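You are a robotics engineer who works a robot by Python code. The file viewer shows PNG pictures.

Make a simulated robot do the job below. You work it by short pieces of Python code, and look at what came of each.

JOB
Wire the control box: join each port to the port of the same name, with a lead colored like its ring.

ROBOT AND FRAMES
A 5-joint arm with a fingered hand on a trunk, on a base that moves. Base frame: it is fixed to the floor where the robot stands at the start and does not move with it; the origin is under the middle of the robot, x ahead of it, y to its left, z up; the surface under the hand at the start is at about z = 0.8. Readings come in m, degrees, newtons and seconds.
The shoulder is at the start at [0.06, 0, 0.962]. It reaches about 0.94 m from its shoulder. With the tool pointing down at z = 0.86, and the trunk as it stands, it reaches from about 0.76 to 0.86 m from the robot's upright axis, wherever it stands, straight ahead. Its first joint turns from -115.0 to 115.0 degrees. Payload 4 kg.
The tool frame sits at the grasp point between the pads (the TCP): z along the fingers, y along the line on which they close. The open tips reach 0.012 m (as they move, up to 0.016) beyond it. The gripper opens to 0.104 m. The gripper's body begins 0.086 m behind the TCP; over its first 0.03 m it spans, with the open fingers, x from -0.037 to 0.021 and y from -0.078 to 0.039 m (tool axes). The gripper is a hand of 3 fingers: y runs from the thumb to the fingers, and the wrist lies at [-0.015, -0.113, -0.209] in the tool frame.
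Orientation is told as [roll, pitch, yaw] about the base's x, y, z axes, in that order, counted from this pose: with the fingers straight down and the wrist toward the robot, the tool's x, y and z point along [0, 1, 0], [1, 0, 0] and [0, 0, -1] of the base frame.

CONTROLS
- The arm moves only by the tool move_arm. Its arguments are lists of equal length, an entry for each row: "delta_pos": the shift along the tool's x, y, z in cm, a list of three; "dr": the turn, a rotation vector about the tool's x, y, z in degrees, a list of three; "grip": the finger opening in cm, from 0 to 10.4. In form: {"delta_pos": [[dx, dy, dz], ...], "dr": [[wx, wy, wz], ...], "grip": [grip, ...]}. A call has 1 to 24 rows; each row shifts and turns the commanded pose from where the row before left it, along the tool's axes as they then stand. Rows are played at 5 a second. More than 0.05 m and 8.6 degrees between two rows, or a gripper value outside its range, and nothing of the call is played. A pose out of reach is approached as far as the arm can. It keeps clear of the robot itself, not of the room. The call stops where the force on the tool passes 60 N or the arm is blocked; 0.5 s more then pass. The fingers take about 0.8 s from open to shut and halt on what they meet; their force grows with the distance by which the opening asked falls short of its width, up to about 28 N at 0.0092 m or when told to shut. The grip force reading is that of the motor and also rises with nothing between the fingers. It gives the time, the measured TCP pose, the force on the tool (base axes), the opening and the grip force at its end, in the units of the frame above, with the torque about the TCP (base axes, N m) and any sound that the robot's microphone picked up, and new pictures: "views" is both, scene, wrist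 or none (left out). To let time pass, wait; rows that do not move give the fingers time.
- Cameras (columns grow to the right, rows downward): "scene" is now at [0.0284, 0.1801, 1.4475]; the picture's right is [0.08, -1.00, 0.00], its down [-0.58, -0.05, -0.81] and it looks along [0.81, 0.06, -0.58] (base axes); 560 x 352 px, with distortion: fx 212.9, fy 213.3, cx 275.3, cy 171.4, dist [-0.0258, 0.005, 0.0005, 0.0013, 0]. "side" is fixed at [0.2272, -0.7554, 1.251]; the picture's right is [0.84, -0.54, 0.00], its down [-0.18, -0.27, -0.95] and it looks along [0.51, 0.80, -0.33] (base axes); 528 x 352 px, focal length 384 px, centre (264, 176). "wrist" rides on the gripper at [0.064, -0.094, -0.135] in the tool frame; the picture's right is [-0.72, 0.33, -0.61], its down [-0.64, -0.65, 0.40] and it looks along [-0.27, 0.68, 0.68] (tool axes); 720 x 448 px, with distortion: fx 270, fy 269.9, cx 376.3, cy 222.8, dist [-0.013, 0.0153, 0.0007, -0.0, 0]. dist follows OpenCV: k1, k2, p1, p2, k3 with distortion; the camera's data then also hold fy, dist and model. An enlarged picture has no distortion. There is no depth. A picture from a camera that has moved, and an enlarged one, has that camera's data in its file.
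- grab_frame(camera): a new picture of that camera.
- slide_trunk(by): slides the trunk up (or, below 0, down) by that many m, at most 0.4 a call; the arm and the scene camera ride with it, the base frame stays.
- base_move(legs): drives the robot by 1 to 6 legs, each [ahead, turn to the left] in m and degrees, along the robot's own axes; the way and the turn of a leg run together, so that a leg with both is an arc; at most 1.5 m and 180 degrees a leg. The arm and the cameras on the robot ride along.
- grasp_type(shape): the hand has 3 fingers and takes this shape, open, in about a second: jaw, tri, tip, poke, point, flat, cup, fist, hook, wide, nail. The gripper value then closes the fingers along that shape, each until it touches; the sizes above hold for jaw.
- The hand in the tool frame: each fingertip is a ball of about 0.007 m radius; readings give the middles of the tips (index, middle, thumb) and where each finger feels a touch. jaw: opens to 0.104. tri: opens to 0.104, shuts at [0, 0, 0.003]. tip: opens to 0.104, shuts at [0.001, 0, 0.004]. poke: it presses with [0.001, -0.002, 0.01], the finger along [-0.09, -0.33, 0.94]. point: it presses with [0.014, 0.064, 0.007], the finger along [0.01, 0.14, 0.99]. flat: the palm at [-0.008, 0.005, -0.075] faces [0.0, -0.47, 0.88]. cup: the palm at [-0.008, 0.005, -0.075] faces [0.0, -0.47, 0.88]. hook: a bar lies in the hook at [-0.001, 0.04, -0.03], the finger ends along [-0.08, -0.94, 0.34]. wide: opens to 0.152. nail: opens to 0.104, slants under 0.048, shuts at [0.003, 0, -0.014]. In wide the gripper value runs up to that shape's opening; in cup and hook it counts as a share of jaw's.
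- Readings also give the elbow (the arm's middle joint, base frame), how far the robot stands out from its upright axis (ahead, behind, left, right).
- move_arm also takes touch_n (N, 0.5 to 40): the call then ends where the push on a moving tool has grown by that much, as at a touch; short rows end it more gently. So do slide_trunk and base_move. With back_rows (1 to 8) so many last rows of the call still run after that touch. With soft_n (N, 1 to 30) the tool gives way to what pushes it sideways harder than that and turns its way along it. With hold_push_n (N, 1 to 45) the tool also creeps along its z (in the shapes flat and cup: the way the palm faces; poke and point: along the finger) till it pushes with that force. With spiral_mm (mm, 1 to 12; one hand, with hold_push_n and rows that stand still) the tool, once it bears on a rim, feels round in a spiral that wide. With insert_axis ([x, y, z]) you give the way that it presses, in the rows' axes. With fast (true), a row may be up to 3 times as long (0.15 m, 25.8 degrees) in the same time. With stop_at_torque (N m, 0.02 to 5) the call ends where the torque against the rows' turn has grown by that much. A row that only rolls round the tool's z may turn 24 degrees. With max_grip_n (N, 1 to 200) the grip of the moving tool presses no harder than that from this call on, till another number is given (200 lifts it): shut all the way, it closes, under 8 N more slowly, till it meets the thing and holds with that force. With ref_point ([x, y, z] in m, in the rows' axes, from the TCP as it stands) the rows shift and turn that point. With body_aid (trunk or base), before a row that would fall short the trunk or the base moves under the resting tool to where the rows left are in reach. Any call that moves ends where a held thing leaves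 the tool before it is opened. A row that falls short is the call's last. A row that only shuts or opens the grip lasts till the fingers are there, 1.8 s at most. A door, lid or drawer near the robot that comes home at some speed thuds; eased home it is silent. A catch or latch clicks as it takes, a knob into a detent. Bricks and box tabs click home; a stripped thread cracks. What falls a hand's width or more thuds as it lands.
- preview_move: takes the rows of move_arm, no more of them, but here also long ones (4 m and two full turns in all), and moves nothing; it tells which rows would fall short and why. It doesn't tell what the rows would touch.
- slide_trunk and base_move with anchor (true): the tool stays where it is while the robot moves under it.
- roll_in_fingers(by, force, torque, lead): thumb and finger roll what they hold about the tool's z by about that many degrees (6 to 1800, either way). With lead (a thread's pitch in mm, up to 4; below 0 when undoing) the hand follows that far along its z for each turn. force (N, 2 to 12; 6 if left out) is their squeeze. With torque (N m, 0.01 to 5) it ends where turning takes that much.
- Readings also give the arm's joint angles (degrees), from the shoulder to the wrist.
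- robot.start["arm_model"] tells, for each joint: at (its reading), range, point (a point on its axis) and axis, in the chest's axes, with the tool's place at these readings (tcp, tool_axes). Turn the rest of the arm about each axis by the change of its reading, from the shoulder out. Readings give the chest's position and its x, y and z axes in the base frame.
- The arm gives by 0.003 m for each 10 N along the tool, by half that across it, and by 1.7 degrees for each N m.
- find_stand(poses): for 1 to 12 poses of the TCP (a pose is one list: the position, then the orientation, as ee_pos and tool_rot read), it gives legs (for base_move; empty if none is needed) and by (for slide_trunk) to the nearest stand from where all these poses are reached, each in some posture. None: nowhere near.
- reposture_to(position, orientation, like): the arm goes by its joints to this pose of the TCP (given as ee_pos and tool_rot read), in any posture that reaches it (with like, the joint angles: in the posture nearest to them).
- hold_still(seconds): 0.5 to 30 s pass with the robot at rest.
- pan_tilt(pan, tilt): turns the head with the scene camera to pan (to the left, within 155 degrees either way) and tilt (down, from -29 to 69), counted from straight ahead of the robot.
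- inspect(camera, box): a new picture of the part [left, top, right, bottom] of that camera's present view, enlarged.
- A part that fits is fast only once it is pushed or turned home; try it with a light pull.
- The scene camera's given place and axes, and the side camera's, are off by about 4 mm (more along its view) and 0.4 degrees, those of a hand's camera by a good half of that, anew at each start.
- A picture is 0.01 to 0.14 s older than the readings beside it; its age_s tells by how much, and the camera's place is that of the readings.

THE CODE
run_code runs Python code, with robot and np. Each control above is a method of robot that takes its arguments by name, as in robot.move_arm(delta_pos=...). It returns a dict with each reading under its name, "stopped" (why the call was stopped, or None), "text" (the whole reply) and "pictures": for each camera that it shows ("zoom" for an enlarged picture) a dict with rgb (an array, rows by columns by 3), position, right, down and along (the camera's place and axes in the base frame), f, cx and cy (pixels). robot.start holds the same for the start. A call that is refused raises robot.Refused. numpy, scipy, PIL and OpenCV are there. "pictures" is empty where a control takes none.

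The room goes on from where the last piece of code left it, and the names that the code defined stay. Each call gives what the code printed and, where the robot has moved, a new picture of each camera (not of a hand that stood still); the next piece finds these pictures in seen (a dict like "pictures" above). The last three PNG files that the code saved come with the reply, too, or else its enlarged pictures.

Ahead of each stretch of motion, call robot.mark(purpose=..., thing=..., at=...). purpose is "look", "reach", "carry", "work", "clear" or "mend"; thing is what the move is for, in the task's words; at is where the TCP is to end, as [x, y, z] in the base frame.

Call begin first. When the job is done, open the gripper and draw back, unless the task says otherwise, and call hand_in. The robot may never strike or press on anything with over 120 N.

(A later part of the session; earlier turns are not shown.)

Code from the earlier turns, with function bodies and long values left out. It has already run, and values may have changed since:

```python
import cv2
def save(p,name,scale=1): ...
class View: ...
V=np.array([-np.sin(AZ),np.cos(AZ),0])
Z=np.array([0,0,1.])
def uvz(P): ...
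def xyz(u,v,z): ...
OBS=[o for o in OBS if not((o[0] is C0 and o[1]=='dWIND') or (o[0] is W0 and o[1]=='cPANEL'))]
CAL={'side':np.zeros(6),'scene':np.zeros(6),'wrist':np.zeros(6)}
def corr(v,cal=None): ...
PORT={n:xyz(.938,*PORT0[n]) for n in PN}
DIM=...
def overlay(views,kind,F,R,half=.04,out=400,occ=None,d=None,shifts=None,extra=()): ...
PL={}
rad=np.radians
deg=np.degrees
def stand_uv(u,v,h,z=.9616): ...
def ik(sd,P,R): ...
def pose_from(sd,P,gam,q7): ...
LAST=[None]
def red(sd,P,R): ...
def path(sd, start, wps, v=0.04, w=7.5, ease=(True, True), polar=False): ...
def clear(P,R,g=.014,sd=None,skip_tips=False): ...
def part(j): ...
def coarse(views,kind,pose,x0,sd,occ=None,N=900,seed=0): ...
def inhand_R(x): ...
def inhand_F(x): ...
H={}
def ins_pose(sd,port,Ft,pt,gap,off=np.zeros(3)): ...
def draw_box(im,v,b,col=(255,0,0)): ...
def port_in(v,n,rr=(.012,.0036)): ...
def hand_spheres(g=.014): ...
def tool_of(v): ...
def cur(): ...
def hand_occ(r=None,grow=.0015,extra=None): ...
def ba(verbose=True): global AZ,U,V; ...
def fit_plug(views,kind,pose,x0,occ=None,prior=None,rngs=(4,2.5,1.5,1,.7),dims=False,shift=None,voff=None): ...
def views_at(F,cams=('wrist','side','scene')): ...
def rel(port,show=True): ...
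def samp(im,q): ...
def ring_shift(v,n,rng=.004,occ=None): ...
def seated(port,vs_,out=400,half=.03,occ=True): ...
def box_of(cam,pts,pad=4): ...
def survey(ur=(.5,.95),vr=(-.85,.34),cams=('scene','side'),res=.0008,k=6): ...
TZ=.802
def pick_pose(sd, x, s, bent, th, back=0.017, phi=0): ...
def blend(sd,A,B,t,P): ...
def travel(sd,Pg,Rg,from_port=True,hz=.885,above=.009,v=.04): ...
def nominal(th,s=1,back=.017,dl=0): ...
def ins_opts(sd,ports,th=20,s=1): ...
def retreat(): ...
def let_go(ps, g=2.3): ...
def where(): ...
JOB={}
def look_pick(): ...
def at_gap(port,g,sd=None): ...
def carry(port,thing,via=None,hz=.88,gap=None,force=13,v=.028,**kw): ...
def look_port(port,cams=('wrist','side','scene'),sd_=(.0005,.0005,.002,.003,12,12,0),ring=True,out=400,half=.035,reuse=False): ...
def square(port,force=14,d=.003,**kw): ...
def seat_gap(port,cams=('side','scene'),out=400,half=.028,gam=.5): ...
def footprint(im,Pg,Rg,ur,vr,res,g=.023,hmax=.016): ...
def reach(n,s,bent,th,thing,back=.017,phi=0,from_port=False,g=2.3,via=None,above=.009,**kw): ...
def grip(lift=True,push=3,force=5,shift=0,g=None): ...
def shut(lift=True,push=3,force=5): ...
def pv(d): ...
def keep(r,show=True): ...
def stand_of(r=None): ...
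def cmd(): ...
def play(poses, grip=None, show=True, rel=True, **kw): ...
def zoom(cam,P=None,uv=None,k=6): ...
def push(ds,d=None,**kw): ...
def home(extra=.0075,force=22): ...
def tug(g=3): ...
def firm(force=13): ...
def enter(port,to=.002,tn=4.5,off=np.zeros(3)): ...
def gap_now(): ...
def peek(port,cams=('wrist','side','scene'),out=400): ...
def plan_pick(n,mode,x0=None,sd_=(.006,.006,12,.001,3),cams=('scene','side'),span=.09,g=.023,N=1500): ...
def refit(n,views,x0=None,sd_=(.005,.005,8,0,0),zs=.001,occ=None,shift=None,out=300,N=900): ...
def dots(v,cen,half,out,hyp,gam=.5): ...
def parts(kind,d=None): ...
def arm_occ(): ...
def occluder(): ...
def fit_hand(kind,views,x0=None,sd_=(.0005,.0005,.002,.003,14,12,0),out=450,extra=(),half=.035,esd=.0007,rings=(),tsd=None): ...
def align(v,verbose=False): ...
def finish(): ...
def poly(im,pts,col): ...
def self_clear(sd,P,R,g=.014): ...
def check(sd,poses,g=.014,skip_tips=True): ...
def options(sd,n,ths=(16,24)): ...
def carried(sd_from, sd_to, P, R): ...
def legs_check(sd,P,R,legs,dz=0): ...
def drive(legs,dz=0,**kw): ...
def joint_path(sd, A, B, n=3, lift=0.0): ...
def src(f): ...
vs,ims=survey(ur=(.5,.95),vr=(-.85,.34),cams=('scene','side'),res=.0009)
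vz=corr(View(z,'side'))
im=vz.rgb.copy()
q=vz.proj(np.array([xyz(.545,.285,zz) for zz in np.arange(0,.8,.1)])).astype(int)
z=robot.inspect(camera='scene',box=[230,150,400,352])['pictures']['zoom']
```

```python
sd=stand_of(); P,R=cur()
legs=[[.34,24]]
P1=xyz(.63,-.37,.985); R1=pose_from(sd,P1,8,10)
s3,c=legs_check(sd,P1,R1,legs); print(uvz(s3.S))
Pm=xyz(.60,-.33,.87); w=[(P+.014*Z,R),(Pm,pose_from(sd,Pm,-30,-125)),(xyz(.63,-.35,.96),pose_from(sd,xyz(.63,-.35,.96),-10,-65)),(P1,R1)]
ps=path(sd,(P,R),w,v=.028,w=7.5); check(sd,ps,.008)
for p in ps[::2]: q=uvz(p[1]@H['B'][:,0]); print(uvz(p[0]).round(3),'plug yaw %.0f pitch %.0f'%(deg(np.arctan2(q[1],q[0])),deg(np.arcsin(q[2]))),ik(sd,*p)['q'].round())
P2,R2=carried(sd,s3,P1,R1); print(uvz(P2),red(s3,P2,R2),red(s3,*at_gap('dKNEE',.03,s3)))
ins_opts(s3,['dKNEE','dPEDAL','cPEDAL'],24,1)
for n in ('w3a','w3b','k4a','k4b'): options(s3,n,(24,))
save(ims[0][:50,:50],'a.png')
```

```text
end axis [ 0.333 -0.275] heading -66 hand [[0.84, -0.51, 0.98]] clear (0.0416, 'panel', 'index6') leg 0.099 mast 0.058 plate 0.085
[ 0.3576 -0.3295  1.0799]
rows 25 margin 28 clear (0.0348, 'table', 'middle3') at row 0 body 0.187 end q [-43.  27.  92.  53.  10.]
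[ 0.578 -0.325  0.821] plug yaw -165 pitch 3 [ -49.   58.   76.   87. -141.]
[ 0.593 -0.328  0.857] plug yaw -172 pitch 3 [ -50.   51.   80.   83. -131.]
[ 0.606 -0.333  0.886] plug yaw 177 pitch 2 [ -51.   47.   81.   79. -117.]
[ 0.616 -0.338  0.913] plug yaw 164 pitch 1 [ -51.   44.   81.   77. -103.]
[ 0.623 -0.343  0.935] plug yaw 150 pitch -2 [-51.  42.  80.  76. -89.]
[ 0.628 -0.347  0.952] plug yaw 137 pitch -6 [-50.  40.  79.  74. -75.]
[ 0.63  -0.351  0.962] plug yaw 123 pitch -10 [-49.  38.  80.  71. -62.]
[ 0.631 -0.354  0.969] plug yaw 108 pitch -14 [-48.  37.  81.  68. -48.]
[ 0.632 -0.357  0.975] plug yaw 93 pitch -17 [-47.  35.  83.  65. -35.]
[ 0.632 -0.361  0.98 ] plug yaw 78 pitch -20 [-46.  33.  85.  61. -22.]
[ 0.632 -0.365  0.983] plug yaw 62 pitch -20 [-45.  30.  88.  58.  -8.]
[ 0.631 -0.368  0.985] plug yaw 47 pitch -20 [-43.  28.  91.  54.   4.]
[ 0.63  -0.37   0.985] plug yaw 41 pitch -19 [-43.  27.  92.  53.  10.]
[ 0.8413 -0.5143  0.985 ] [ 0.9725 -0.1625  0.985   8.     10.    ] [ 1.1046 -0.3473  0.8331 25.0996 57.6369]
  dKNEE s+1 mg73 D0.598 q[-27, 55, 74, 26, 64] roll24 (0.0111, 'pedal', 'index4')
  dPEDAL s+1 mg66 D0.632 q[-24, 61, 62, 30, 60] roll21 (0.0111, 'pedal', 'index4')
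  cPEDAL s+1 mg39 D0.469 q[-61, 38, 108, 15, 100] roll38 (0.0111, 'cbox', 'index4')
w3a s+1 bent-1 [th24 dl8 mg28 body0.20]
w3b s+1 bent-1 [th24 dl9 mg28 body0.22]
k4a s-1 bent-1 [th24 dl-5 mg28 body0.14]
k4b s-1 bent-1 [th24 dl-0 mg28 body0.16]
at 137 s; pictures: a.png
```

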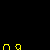

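```python
sd=stand_of(); P,R=cur()
P1=xyz(.605,-.385,.975); R1=pose_from(sd,P1,8,15); Pm=xyz(.595,-.33,.87); Pn=xyz(.612,-.35,.955)
ps=path(sd,(P,R),[(P+.014*Z,R),(Pm,pose_from(sd,Pm,-30,-122)),(Pn,pose_from(sd,Pn,-10,-60)),(P1,R1)],v=.028,w=7.9); check(sd,ps,.008)
robot.mark(purpose='carry',thing='white lead to the device KNEE port',at=at_gap('dKNEE',.028,s3)[0].round(3).tolist())
r=play(ps,0,max_grip_n=13); print(r['fingertips'])
P,R=cur(); F=P+R@H['F']; vs=views_at(F-.01*R@H['B'][:,0])
save(fit_hand('w',vs,sd_=(.0005,.0005,.002,.003,12,12,0),out=400),'a.png')
legs_check(sd,P,R,legs)
```

```text
rows 25 margin 28 clear (0.0347, 'table', 'middle3') at row 0 body 0.188 end q [-39.  27.  95.  50.  15.]
t 143.5 stop:  | uvz [ 0.6048 -0.3846  0.9749] F [ 0.6  0.4 -0.3] w 0.0069 ff 5.9 q [-39, 27, 95, 50, 15] {'touch': [[0.0033, 0.0038, -0.011], None, [0.0027, -0.0079, -0.0127]]}
[[0.0038, 0.009, -0.0137], [-0.009, -0.002, -0.0589], [0.0042, -0.0127, -0.0149]]
in hand: off [-0.1 -2.1] back 14.3 th 27.8 dl 6.6 roll -0.0 [('wrist', 116, 0.74), ('side', 73, 0.55), ('scene', 89, 0.48)] e [ 0.2  0.2 -0.4]
end axis [ 0.333 -0.275] heading -66 hand [[0.82, -0.54, 0.97]] clear (0.0568, 'panel', 'index6') leg 0.099 mast 0.058 plate 0.085
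at 143 s; pictures: scene, wrist, side, a.png
```

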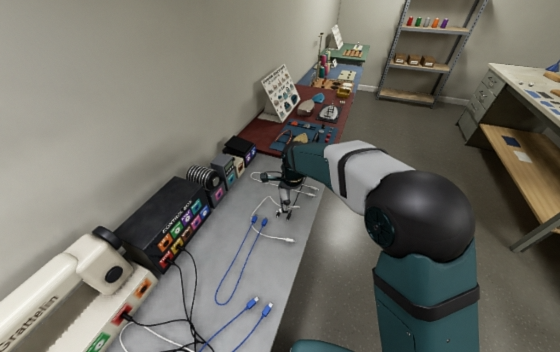

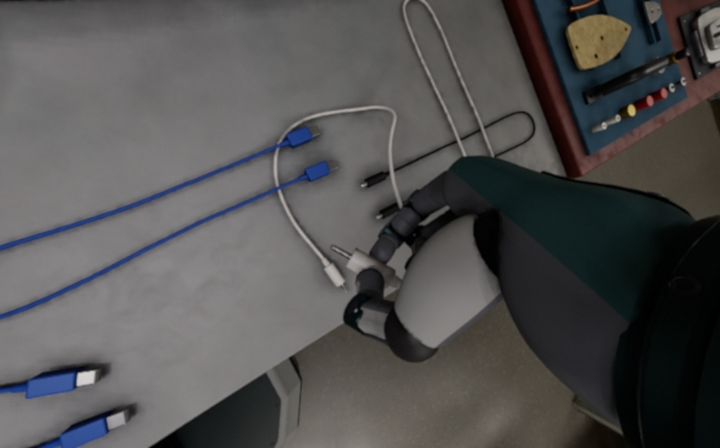

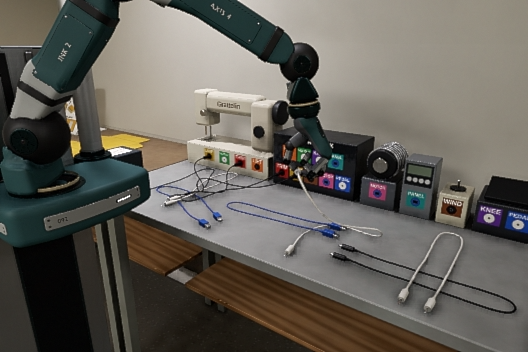

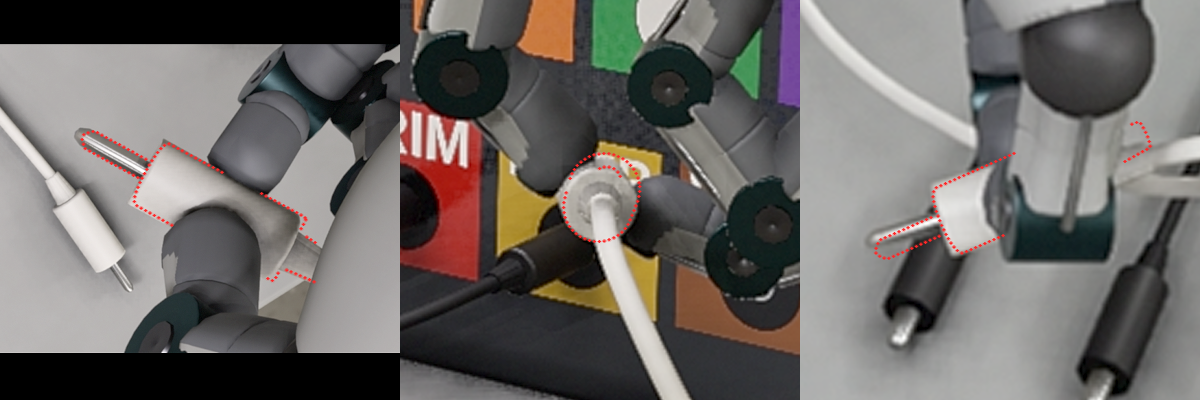

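```python
drive(legs)
P,R=cur(); F=P+R@H['F']; vs=views_at(F-.01*R@H['B'][:,0])
H['x'][4]=18
save(fit_hand('w',vs,sd_=(.0005,.0005,.002,.003,12,12,0),out=400),'a.png')
```

```text
end axis [ 0.333 -0.275] heading -66 hand [[0.82, -0.54, 0.97]] clear (0.0568, 'panel', 'index6') leg 0.099 mast 0.058 plate 0.085
t 145.6 stop:  | uvz [ 0.8211 -0.5557  0.9741] F [ 0.9  0.9 -0.1] w 0.0066 ff 5.6 q [-39, 27, 95, 50, 15] {'touch': [[0.0023, 0.0042, -0.0108], None, [0.0012, -0.0082, -0.0129]]}
axis [ 0.335 -0.288] heading -66.8 shoulder [ 0.358 -0.344  1.08 ] out [0.523, 0.286, 0.405, 0.326]
in hand: off [-0.6 -2. ] back 15.2 th 18.3 dl -1.2 roll -0.0 [('wrist', 127, 0.79), ('side', 130, 0.61), ('scene', 95, 0.61)] e [-0.2  0.7 -0.4]
at 146 s; pictures: scene, wrist, side, a.png
```

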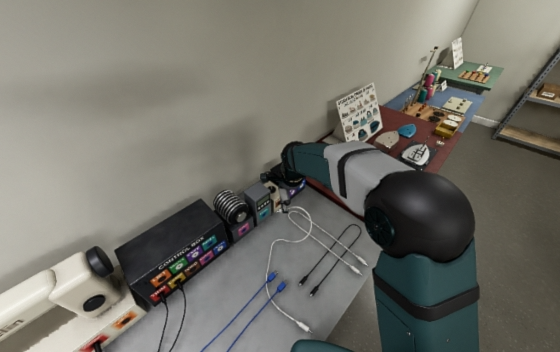

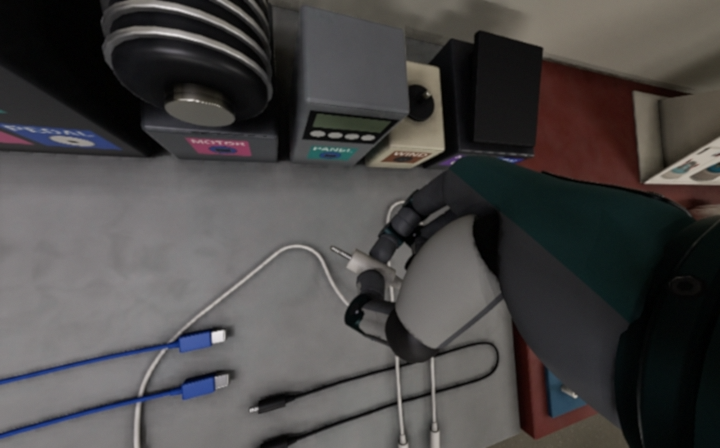

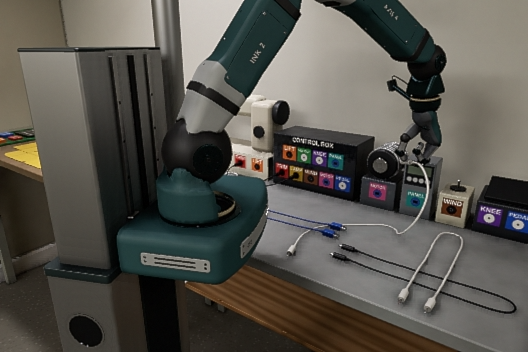

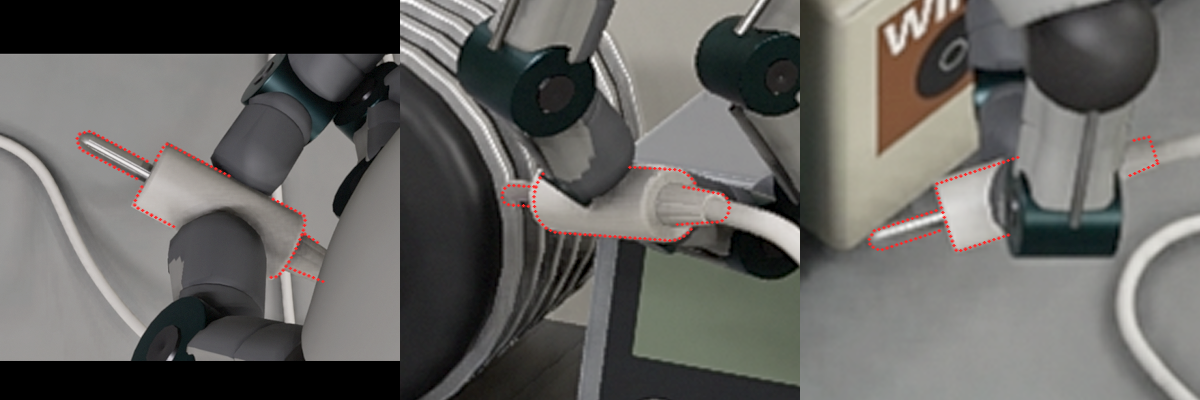

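```python
def carry(port,thing,via=None,hz=.88,gap=None,force=13,v=.028,lift=.012,dry=False,**kw):
    sd=stand_of(LAST[0]); P,R=cur(); H['e']=np.zeros(3); JOB['port']=port; gap=gap or DIM[H['kind']][3]+.012
    fin=at_gap(port,0); print('seated: margin %.0f'%ik(sd,*fin)['mg'],clear(*fin,.008,sd,True))
    Pi,Ri=at_gap(port,gap); Pv,Rv=at_gap(port,gap+.04); Pv=Pv+.012*Z; A=(P+lift*Z,R)
    if via is None: m=(P+Pv)/2; m[2]=max(hz,m[2]); via=[m]
    fr=[m[1] if isinstance(m,tuple) else (i+1)/(len(via)+1) for i,m in enumerate(via)]; via=[m[0] if isinstance(m,tuple) else m for m in via]
    ps=path(sd,(P,R),([A] if lift else [])+[blend(sd,A,(Pv,Rv),t,np.array(m)) for t,m in zip(fr,via)]+[(Pv,Rv),(Pi,Ri)],v=v); mg,cl=check(sd,ps,.008)
    if dry: return ps
    assert mg>1 and cl>.003
    robot.mark(purpose='carry',thing=thing,at=Pi.round(3).tolist())
    r=play(ps,0,max_grip_n=force)
    return look_port(port,**kw)
save(carry('dKNEE','white lead to the device KNEE port',via=[xyz(.82,-.66,.92)],lift=0,gap=.024,sd_=(.0005,.0005,.001,.002,6,6,0)),'a.png')
```

```text
seated: margin 75 (0.0084, 'pedal', 'index4')
rows 13 margin 45 clear (0.0324, 'pedal', 'index4') at row 12 body 0.186 end q [-28.  54.  75.  34.  62.]
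t 149.0 stop:  | uvz [ 0.8992 -0.7343  0.8335] F [-0.9  0.   0.1] w 0.0068 ff 6.4 q [-28, 54, 74, 34, 62] {'touch': [[0.0033, 0.0042, -0.0103], None, [0.0035, -0.0089, -0.0134]]}
ring off by mm [1.8 0.6] quality 1.00; in hand: off [-0.2 -2.5] back 15.5 th 16.4 dl -1.3 roll -0.0 [('wrist', 132, 0.37), ('side', 84, 0.44), ('scene', 64, 0.53)] e [1.5 0.3 0.4]
tip-port uvz mm [-8.   0.7  0.3] face gap 21.9 yaw -0.9 pitch 1.8
at 149 s; pictures: scene, wrist, side, a.png
```

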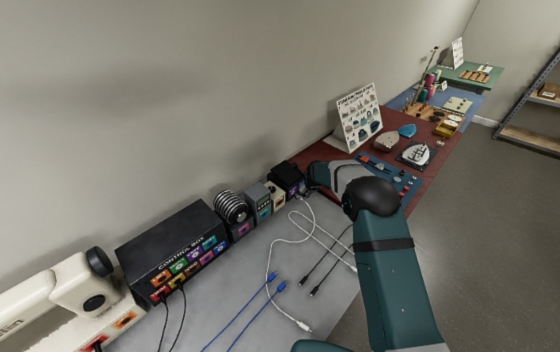

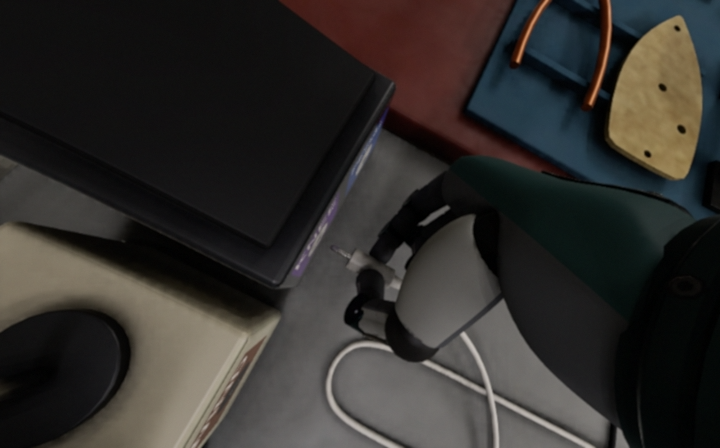

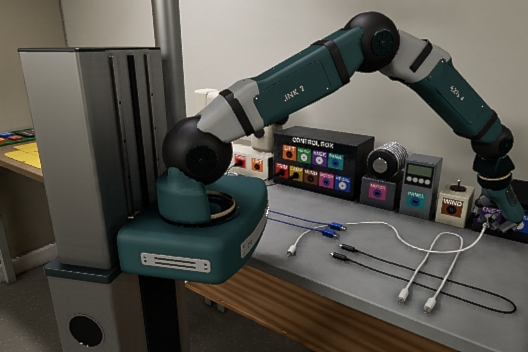

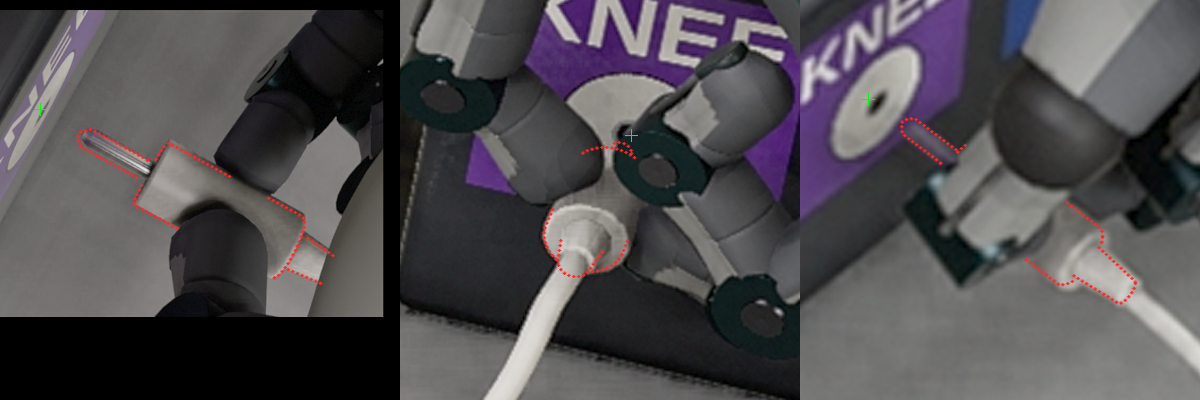

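```python
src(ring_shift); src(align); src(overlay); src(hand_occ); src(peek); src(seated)
vs=JOB['views']
def ringov(v,port,out=450,half=.022,C=None,rr=(.002,)):
    C=PORT[port] if C is None else C; c=v.proj(C); s=v.f/np.linalg.norm(C-v.c)*half; k=out/(2*s)
    im=cv2.warpAffine(v.rgb,np.array([[k,0,out/2-k*c[0]],[0,k,out/2-k*c[1]]]),(out,out),flags=cv2.INTER_CUBIC)
    t=np.linspace(0,2*np.pi,60)[:,None]
    for r_ in rr:
        for q in (v.proj(C+r_*(np.cos(t)*V+np.sin(t)*Z))-c)*k+out/2: cv2.circle(im,(int(round(q[0])),int(round(q[1]))),1,(255,0,0),-1)
    return im
save(np.hstack([ringov(v,'dKNEE',rr=(.002,.011)) for v in vs]),'a.png')
```

```text
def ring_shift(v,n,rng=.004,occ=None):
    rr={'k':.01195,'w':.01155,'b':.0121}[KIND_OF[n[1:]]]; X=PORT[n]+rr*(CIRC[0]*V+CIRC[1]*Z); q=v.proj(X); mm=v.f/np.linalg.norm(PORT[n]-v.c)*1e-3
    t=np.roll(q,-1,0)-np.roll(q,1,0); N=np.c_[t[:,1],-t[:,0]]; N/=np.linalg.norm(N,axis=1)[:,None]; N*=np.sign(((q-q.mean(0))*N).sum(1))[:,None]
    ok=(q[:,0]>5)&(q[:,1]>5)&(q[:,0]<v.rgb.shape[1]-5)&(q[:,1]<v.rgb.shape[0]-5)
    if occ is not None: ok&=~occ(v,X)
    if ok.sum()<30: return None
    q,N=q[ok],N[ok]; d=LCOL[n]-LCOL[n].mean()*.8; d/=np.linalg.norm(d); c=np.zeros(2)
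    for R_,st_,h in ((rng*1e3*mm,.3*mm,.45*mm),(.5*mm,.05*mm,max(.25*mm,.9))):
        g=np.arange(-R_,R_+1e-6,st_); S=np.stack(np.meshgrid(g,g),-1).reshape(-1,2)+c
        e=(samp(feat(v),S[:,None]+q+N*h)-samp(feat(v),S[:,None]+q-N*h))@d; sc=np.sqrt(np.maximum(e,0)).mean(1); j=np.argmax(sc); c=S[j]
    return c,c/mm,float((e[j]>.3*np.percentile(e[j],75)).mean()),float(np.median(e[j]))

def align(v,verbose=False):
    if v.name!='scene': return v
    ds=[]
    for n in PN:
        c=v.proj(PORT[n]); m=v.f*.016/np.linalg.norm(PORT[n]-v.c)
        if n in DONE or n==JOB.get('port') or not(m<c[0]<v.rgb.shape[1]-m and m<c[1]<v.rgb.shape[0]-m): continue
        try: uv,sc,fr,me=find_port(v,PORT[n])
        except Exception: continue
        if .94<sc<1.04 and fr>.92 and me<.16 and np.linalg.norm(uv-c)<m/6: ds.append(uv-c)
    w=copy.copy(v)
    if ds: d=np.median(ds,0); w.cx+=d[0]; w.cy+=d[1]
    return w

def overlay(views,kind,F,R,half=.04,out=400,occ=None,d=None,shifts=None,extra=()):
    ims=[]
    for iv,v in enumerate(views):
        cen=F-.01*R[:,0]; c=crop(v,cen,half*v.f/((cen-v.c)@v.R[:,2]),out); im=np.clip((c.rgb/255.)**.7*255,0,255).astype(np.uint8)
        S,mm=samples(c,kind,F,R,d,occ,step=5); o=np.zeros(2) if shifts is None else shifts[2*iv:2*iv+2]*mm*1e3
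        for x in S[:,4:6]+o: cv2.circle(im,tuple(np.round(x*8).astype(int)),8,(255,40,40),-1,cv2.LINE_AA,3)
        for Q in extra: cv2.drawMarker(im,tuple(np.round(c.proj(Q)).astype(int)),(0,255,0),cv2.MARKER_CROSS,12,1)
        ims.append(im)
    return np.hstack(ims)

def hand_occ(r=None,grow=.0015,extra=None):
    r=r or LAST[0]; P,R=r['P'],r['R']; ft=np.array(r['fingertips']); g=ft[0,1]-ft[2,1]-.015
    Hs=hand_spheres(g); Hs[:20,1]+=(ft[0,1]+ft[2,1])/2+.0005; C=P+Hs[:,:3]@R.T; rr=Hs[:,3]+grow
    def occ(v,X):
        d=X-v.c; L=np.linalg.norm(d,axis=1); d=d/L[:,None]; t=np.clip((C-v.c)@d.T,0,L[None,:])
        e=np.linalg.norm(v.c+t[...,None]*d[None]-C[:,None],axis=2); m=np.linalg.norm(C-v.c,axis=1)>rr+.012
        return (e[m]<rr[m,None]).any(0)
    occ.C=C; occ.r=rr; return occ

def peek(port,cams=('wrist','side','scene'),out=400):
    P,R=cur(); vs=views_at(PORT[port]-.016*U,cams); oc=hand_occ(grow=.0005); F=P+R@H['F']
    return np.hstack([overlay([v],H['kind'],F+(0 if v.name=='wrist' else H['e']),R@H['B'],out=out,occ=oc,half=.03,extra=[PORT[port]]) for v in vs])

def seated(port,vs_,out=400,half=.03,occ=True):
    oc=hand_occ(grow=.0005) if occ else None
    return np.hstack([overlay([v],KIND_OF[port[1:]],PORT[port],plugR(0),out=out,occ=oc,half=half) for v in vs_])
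at 149 s; pictures: a.png
```

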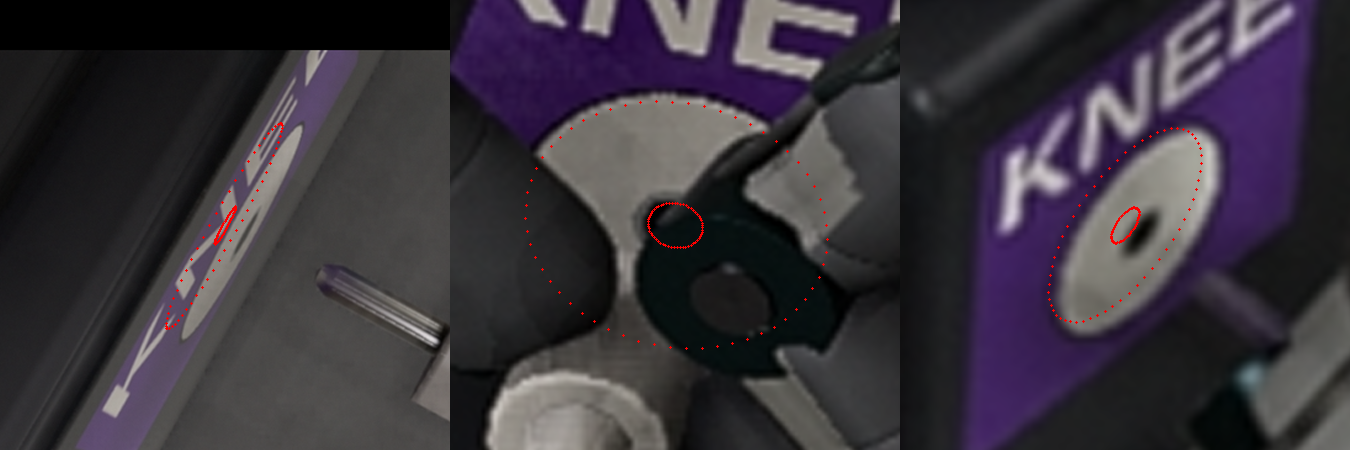

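```python
print(len(OBS),[(v.name,n) for v,n,uv in OBS if n in('dKNEE','dPEDAL')])
for v in vs:
    o=ring_shift(v,'dKNEE',occ=hand_occ()); print(v.name,None if o is None else (o[1].round(2),o[2:]))
print(uvz(PORT['dKNEE']),uvz(PORT['dPEDAL']),CAL)
print(hasattr(vs[1],'raw'),vars(vs[1]).keys()); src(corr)
```

```text
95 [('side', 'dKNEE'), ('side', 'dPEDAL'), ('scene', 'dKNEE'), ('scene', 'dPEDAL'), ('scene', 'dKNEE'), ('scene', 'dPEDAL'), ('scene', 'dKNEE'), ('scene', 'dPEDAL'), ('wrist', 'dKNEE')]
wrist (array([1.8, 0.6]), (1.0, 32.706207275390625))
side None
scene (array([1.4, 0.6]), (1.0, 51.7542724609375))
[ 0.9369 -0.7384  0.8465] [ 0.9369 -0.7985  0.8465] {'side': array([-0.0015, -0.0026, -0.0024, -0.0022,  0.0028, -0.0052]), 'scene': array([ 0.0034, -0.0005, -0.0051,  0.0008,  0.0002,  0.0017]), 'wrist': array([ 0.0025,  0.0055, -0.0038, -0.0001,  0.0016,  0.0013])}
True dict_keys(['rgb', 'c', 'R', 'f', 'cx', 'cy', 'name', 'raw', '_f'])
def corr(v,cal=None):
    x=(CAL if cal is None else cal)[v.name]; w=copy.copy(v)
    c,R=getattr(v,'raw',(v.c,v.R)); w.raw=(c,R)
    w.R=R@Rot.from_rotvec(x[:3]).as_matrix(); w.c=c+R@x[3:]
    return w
at 149 s; pictures: none, as the robot has not moved
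```

```python
v=vs[2]; o=ring_shift(v,'dKNEE',occ=hand_occ()); OBS.append((v,'dKNEE',v.proj(PORT['dKNEE'])+o[0]))
_=ba(2); print(uvz(PORT['dKNEE']))
JOB['views']=vs=[corr(v) for v in vs]
a=np.hstack([ringov(v,'dKNEE',rr=(.0028,.01155),out=400) for v in vs])
save(np.vstack([a,look_port('dKNEE',reuse=True,sd_=(.0005,.0005,.001,.001,4,4,0))]),'a.png')
```

```text
side [-0.08 -0.07 -0.1 ] [-3.7  3.2 -5.6] scene [ 0.2   0.03 -0.22] [-0.1  0.2  1.2] wrist [ 0.08  0.37 -0.13] [-0.4  1.1  1.3]
az 21.83 u0,z0,z1 [0.9372 0.8463 0.9114] v(cTRIM) -0.1338 sd [0.4 0.6 0.6 0.6] rms 0.47 max 2.7
side 18 [0. 0.] [0.02 0.03]
scene 7 [-0.21 -0.14] [0.13 0.11]
wrist 9 [-0.01 -0.98] [0.35 0.27]
scene 6 [ 0.58 -0.26] [0.12 0.35]
wrist 10 [1.28 0.82] [0.48 0.15]
scene 10 [-0.12  0.13] [0.14 0.08]
wrist 5 [-1.31 -0.13] [0.3  0.08]
scene 18 [-0.17  0.13] [0.13 0.08]
wrist 4 [0.12 0.13] [0.1  0.05]
wrist 3 [ 0.22 -0.21] [0.06 0.1 ]
wrist 1 [0.   0.24] [0. 0.]
wrist 1 [-1.21 -0.03] [0. 0.]
wrist 1 [0.78 0.04] [0. 0.]
wrist 1 [ 0.53 -0.2 ] [0. 0.]
wrist 1 [-0.2 -0. ] [0. 0.]
scene 1 [ 0.02 -0.17] [0. 0.]
[-0.9  0.3 -0.8 -0.9 -0.6 -0.  -0.6  0.5 -0.2  0.4]
[ 0.9372 -0.737   0.8463]
ring off by mm [ 0.1 -0. ] quality 1.00; in hand: off [-0.5 -2.6] back 15.8 th 17.0 dl -0.7 roll 0.0 [('wrist', 131, 0.38), ('side', 84, 0.56), ('scene', 61, 0.75)] e [0.  0.1 0.1]
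tip-port uvz mm [-7.9  0.6 -0.4] face gap 21.9 yaw -1.0 pitch 1.0
at 149 s; pictures: a.png
```

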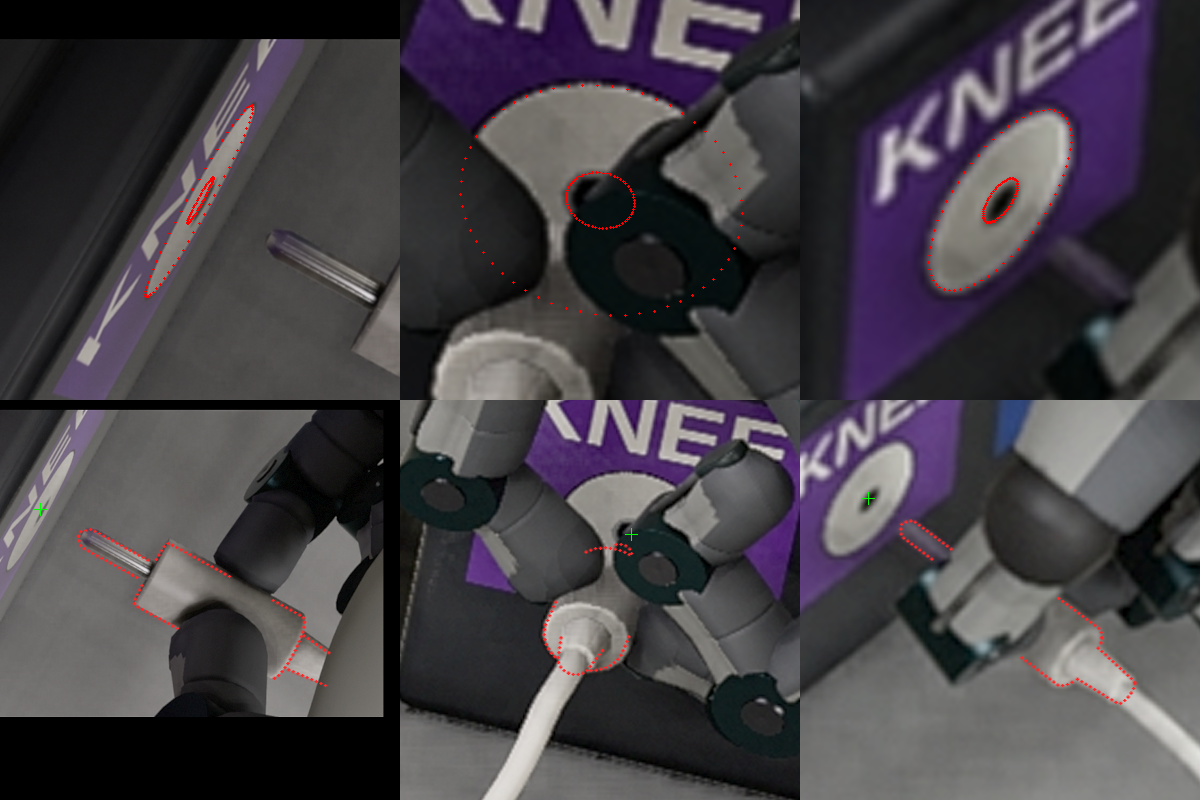

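```python
r=enter('dKNEE'); save(peek('dKNEE'),'a.png')
```

```text
t 152.0 stop: stopped in row 10: the force on the tool changed by as much as was ask | uvz [ 0.915  -0.7338  0.8349] F [0.1 0.9 0.5] w 0.0065 ff 12.6 q [-28, 56, 69, 38, 61] {'touch': [[0.0008, 0.004, -0.01], None, [0.0029, -0.0082, -0.012]]}
gap by the hand 7.4 mm [[0.0033, 0.0093, -0.0144], [-0.009, -0.002, -0.0589], [0.003, -0.0138, -0.0152]]
at 152 s; pictures: scene, wrist, side, a.png
```

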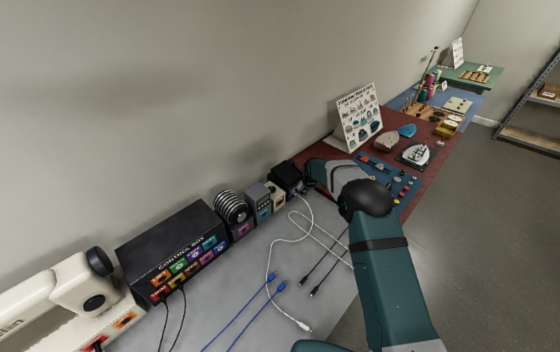

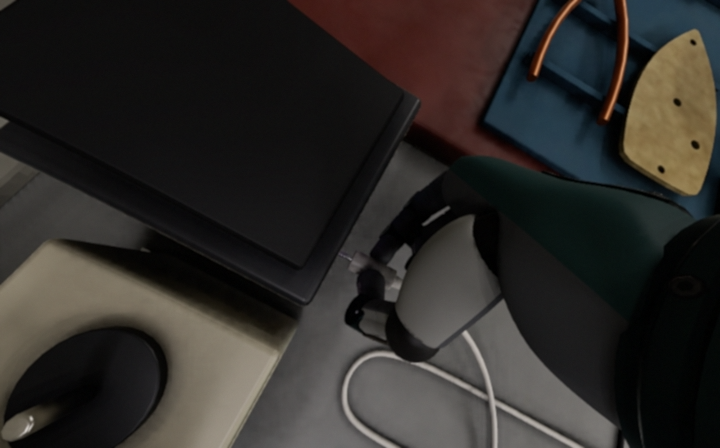

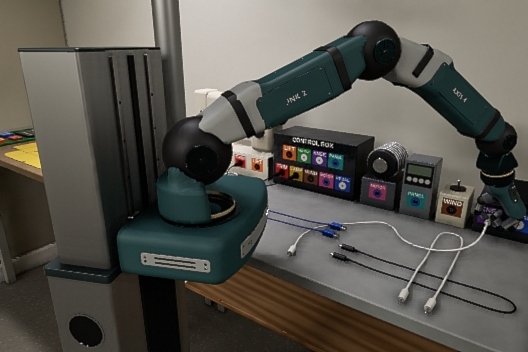

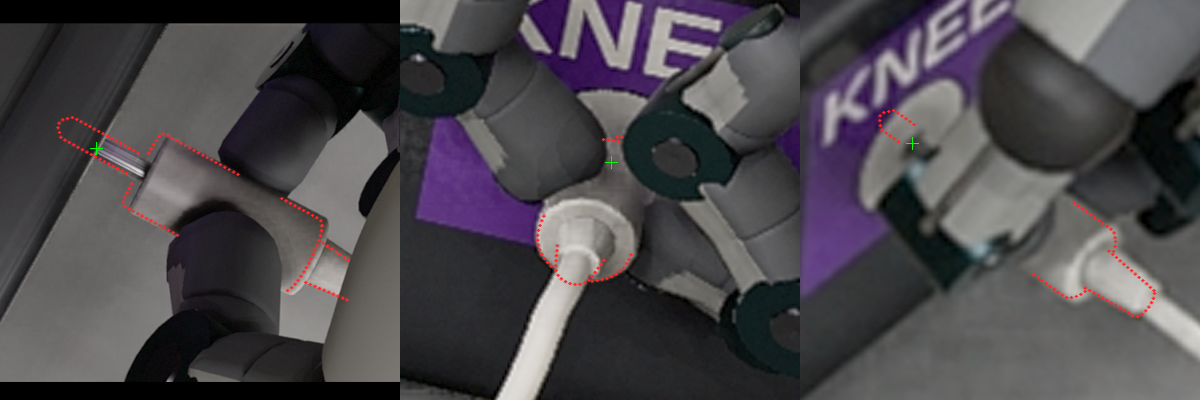

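```python
save(finish(),'a.png')
```

```text
t 154.2 stop:  | uvz [ 0.9253 -0.7329  0.835 ] F [-14.2   2.5   1. ] w 0.0065 ff 21.7 q [-29, 58, 65, 39, 62] {'touch': [[0.0015, 0.0041, -0.0102], None, [0.0031, -0.008, -0.0111]], 'heard': 'snap'}
  err mm [-4.6  0.8  0.1] deg [ 0.21 -0.17 -0.12]
gap by the hand -2.9 mm [[0.0033, 0.0093, -0.0144], [-0.009, -0.002, -0.0589], [0.0017, -0.0125, -0.0149]]
pull 3.5 N ff 2.6 None None moved 3.0
at 156 s; pictures: scene, wrist, side, a.png
```

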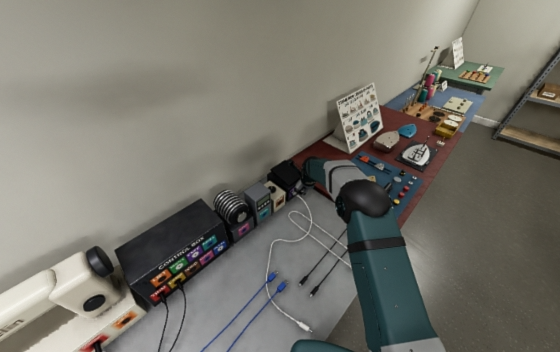

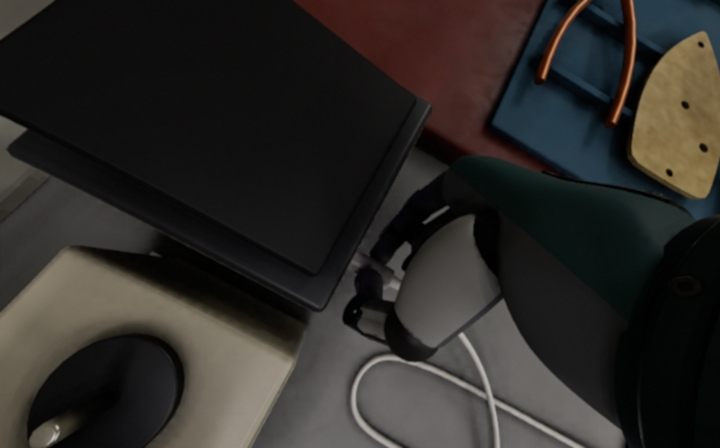

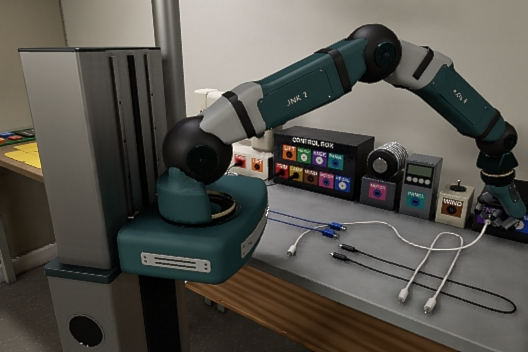

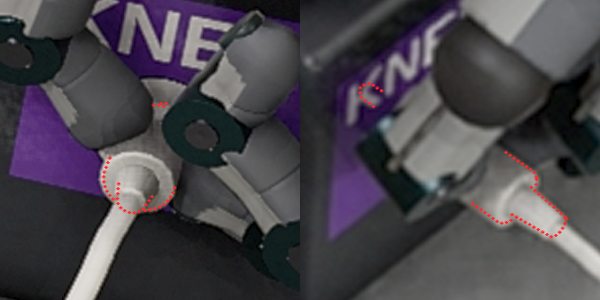

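```python
save(plan_pick('w3b',(1,-1,24,.0175,3),sd_=(.004,.004,8,.001,3)),'a.png')
save(refit('w3a',JOB['pv'],sd_=(.004,.004,8,.001,3)),'b.png')
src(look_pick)
```

```text
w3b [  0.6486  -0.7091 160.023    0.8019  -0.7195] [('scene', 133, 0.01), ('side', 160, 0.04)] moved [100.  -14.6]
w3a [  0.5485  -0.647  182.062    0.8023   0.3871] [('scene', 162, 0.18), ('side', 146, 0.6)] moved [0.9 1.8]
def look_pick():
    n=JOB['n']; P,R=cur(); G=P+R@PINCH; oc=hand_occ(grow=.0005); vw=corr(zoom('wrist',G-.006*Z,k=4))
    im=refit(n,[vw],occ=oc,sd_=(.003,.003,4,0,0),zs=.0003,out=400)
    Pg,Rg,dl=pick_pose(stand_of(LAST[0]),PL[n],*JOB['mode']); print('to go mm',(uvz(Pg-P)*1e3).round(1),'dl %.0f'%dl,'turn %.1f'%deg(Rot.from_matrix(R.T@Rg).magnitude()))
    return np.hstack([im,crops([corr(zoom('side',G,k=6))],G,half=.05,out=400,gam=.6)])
at 156 s; pictures: a.png, b.png
```

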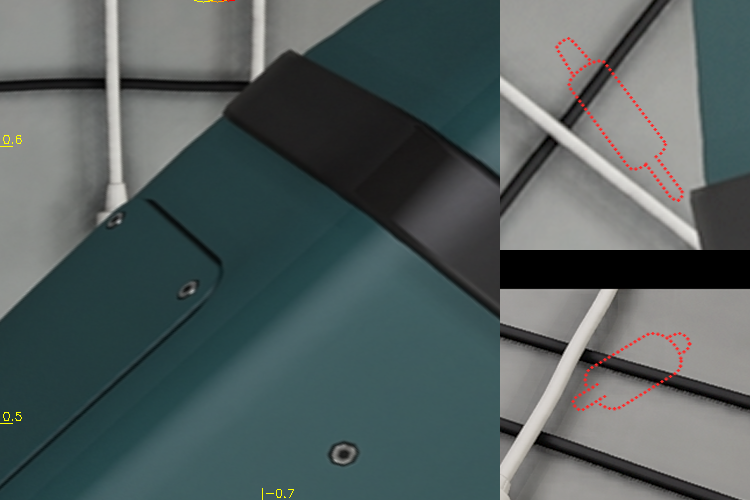

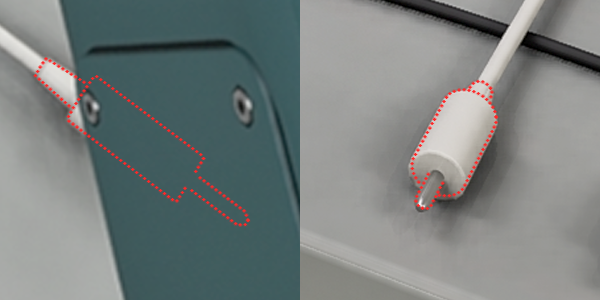

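```python
PL['w3b']=np.array([.549,-.694,177,TZ,0]); PL['w3a']=np.array([.548,-.648,182,TZ,0])
a=plan_pick('w3b',(1,-1,24,.0175,3),sd_=(.002,.002,4,.001,3),cams=('side',))
b=refit('w3a',JOB['pv'],sd_=(.002,.002,4,.001,3),out=250)
save(a,'a.png'); save(b,'b.png')
```

```text
w3b [  0.5483  -0.6934 176.7715   0.802   -1.5512] [('side', 156, 0.62)] moved [-0.7  0.6]
w3b s+1 bent-1 [th16 dl17 mg17 body0.21] [th24 dl9 mg28 body0.21]
w3a [  0.5473  -0.6468 181.5458   0.802   -1.4432] [('side', 149, 0.67)] moved [-0.7  1.2]
at 156 s; pictures: a.png, b.png
```

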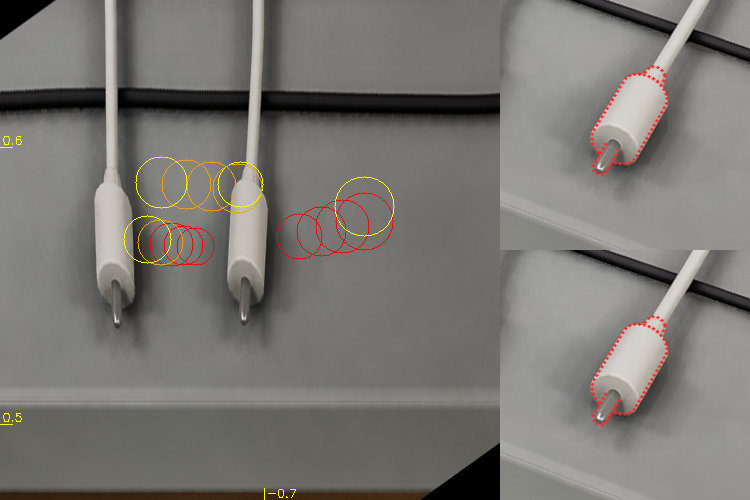

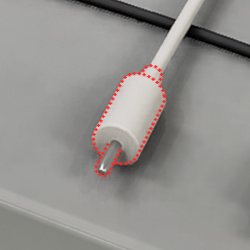

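```python
sd=stand_of(); mode=(1,-1,24,.0175,3); Pg,Rg,dl=pick_pose(sd,PL['w3b'],*mode); A=retreat()[-1]; top=(Pg+.04*Z,Rg)
via=joint_path(sd,A,top,3,.045)
ps=path(sd,cur(),retreat()+via+[top,(Pg+.009*Z,Rg)],w=8.2); check(sd,ps,.023)
save(reach('w3b',1,-1,24,'white lead',back=.0175,phi=3,from_port=True,via=via,w=8.2),'a.png')
```

```text
rows 29 margin 31 clear (0.0121, 'dKNEE', 'middle3') at row 0 body 0.205 end q [ -11.   54.   88.   79. -141.]
rows 29 margin 31 clear (0.0121, 'dKNEE', 'middle3') at row 0 body 0.205 end q [ -11.   54.   88.   79. -141.]
t 162.7 stop:  | uvz [ 0.5626 -0.6943  0.8034] F [ 0.2  0.  -0.7] w 0.0229 ff 0.1 q [-11, 54, 88, 79, -141] {}
w3b [  0.5508  -0.6925 175.7028   0.802   -3.9739] [('wrist', 145, 0.83)] moved [2.6 0.9]
to go mm [ 2.   0.4 -9. ] dl 9 turn 0.3
at 163 s; pictures: scene, wrist, side, a.png
```

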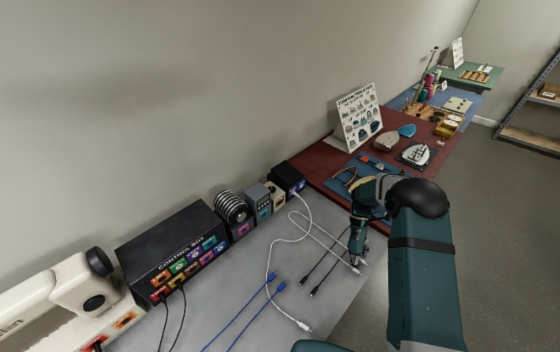

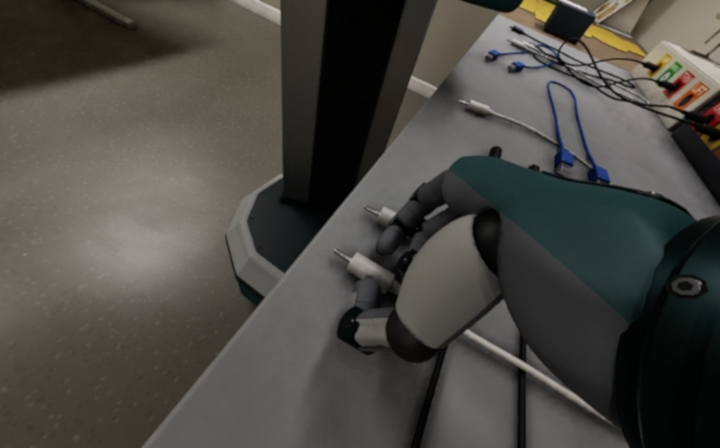

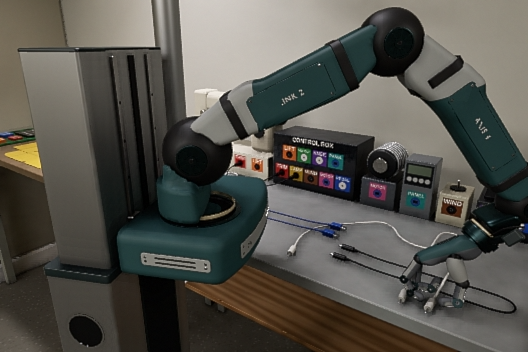

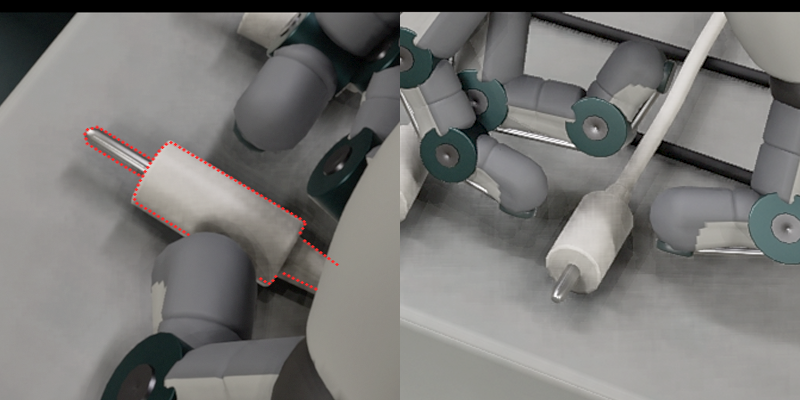

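```python
save(grip(push=4),'a.png')
```

```text
down: stopped in row 6: th tips z [0.8085 0.8113] off [-0.3  0.1  0.9] [[-0.0033, 0.0218, -0.0076], None, None]
t 166.3 stop:  | uvz [ 0.5641 -0.6936  0.7936] F [-1.4  1.4  5.1] w 0.0086 ff 5.1 q [-12, 55, 87, 78, -142] {'touch': [[0.0006, 0.0095, -0.0105], None, [0.0013, -0.0069, -0.0148]]}
lift: w 0.008 ff 4.7 None [[0.003, 0.0098, -0.0126], [-0.0081, -0.0031, -0.056], [0.0027, -0.0134, -0.0164]]
in hand: off [-0.2  0.7] back 17.2 th 27.4 dl 4.6 roll -0.0 [('wrist', 148, 0.64)] e [-0.  0.  0.]
at 167 s; pictures: scene, wrist, side, a.png
```

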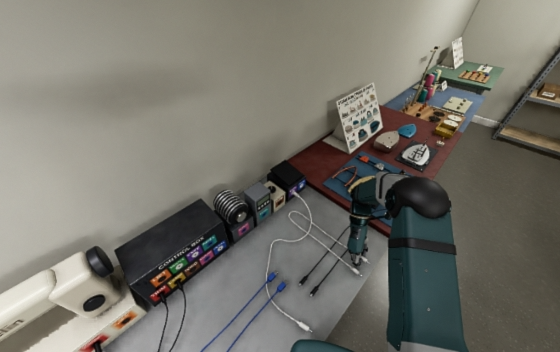

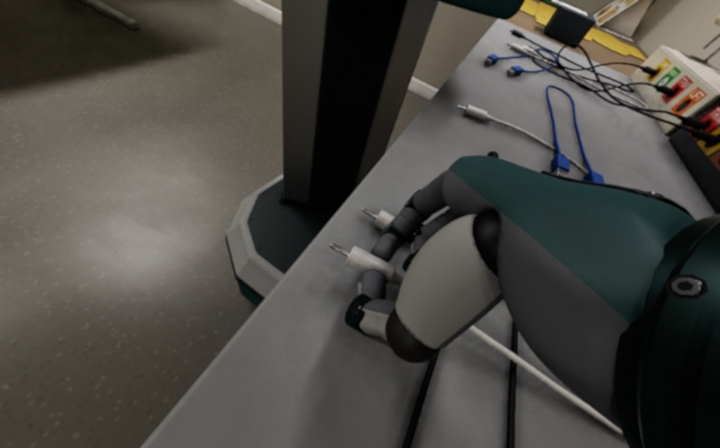

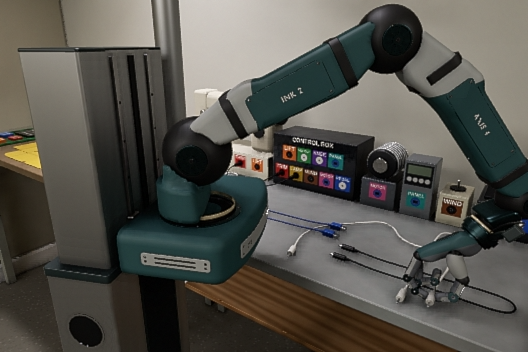

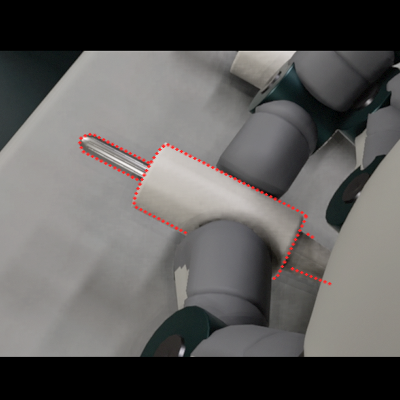

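```python
H['x'][4]=20; H['x'][5]=0; H['F']=inhand_F(H['x']); H['B']=inhand_R(H['x'])
via=[(xyz(.60,-.68,.885),.12),(xyz(.66,-.67,.945),.4),(xyz(.74,-.70,.945),.72),(xyz(.81,-.77,.89),.93)]
ps=carry('dPEDAL','',via=via,gap=.026,dry=True)
save(carry('dPEDAL','white lead to the device PEDAL port',via=via,gap=.026,sd_=(.0005,.0005,.002,.002,8,8,0)),'a.png')
```

```text
seated: margin 57 (0.0096, 'pedal', 'index4')
rows 32 margin 30 clear (0.0222, 'dKNEE', 'thumb4') at row 31 body 0.193 end q [-24.  58.  67.  33.  57.]
seated: margin 57 (0.0096, 'pedal', 'index4')
rows 32 margin 30 clear (0.0222, 'dKNEE', 'thumb4') at row 31 body 0.193 end q [-24.  58.  67.  33.  57.]
t 174.7 stop:  | uvz [ 0.8962 -0.7937  0.8323] F [-0.1 -0.2 -1.1] w 0.0064 ff 13.6 q [-23, 58, 67, 33, 57] {'touch': [[0.005, 0.0052, -0.0105], None, [0.0026, -0.0068, -0.0124]]}
ring off by mm [-0.   1.3] quality 1.00; in hand: off [-0.6 -1.6] back 17.1 th 18.0 dl -1.0 roll -0.0 [('wrist', 135, 0.44), ('side', 87, 0.51), ('scene', 70, 0.81)] e [ 0.5 -1.   0.3]
tip-port uvz mm [-10.3  -1.2  -0.3] face gap 24.3 yaw 0.3 pitch 2.2
at 175 s; pictures: scene, wrist, side, a.png
```

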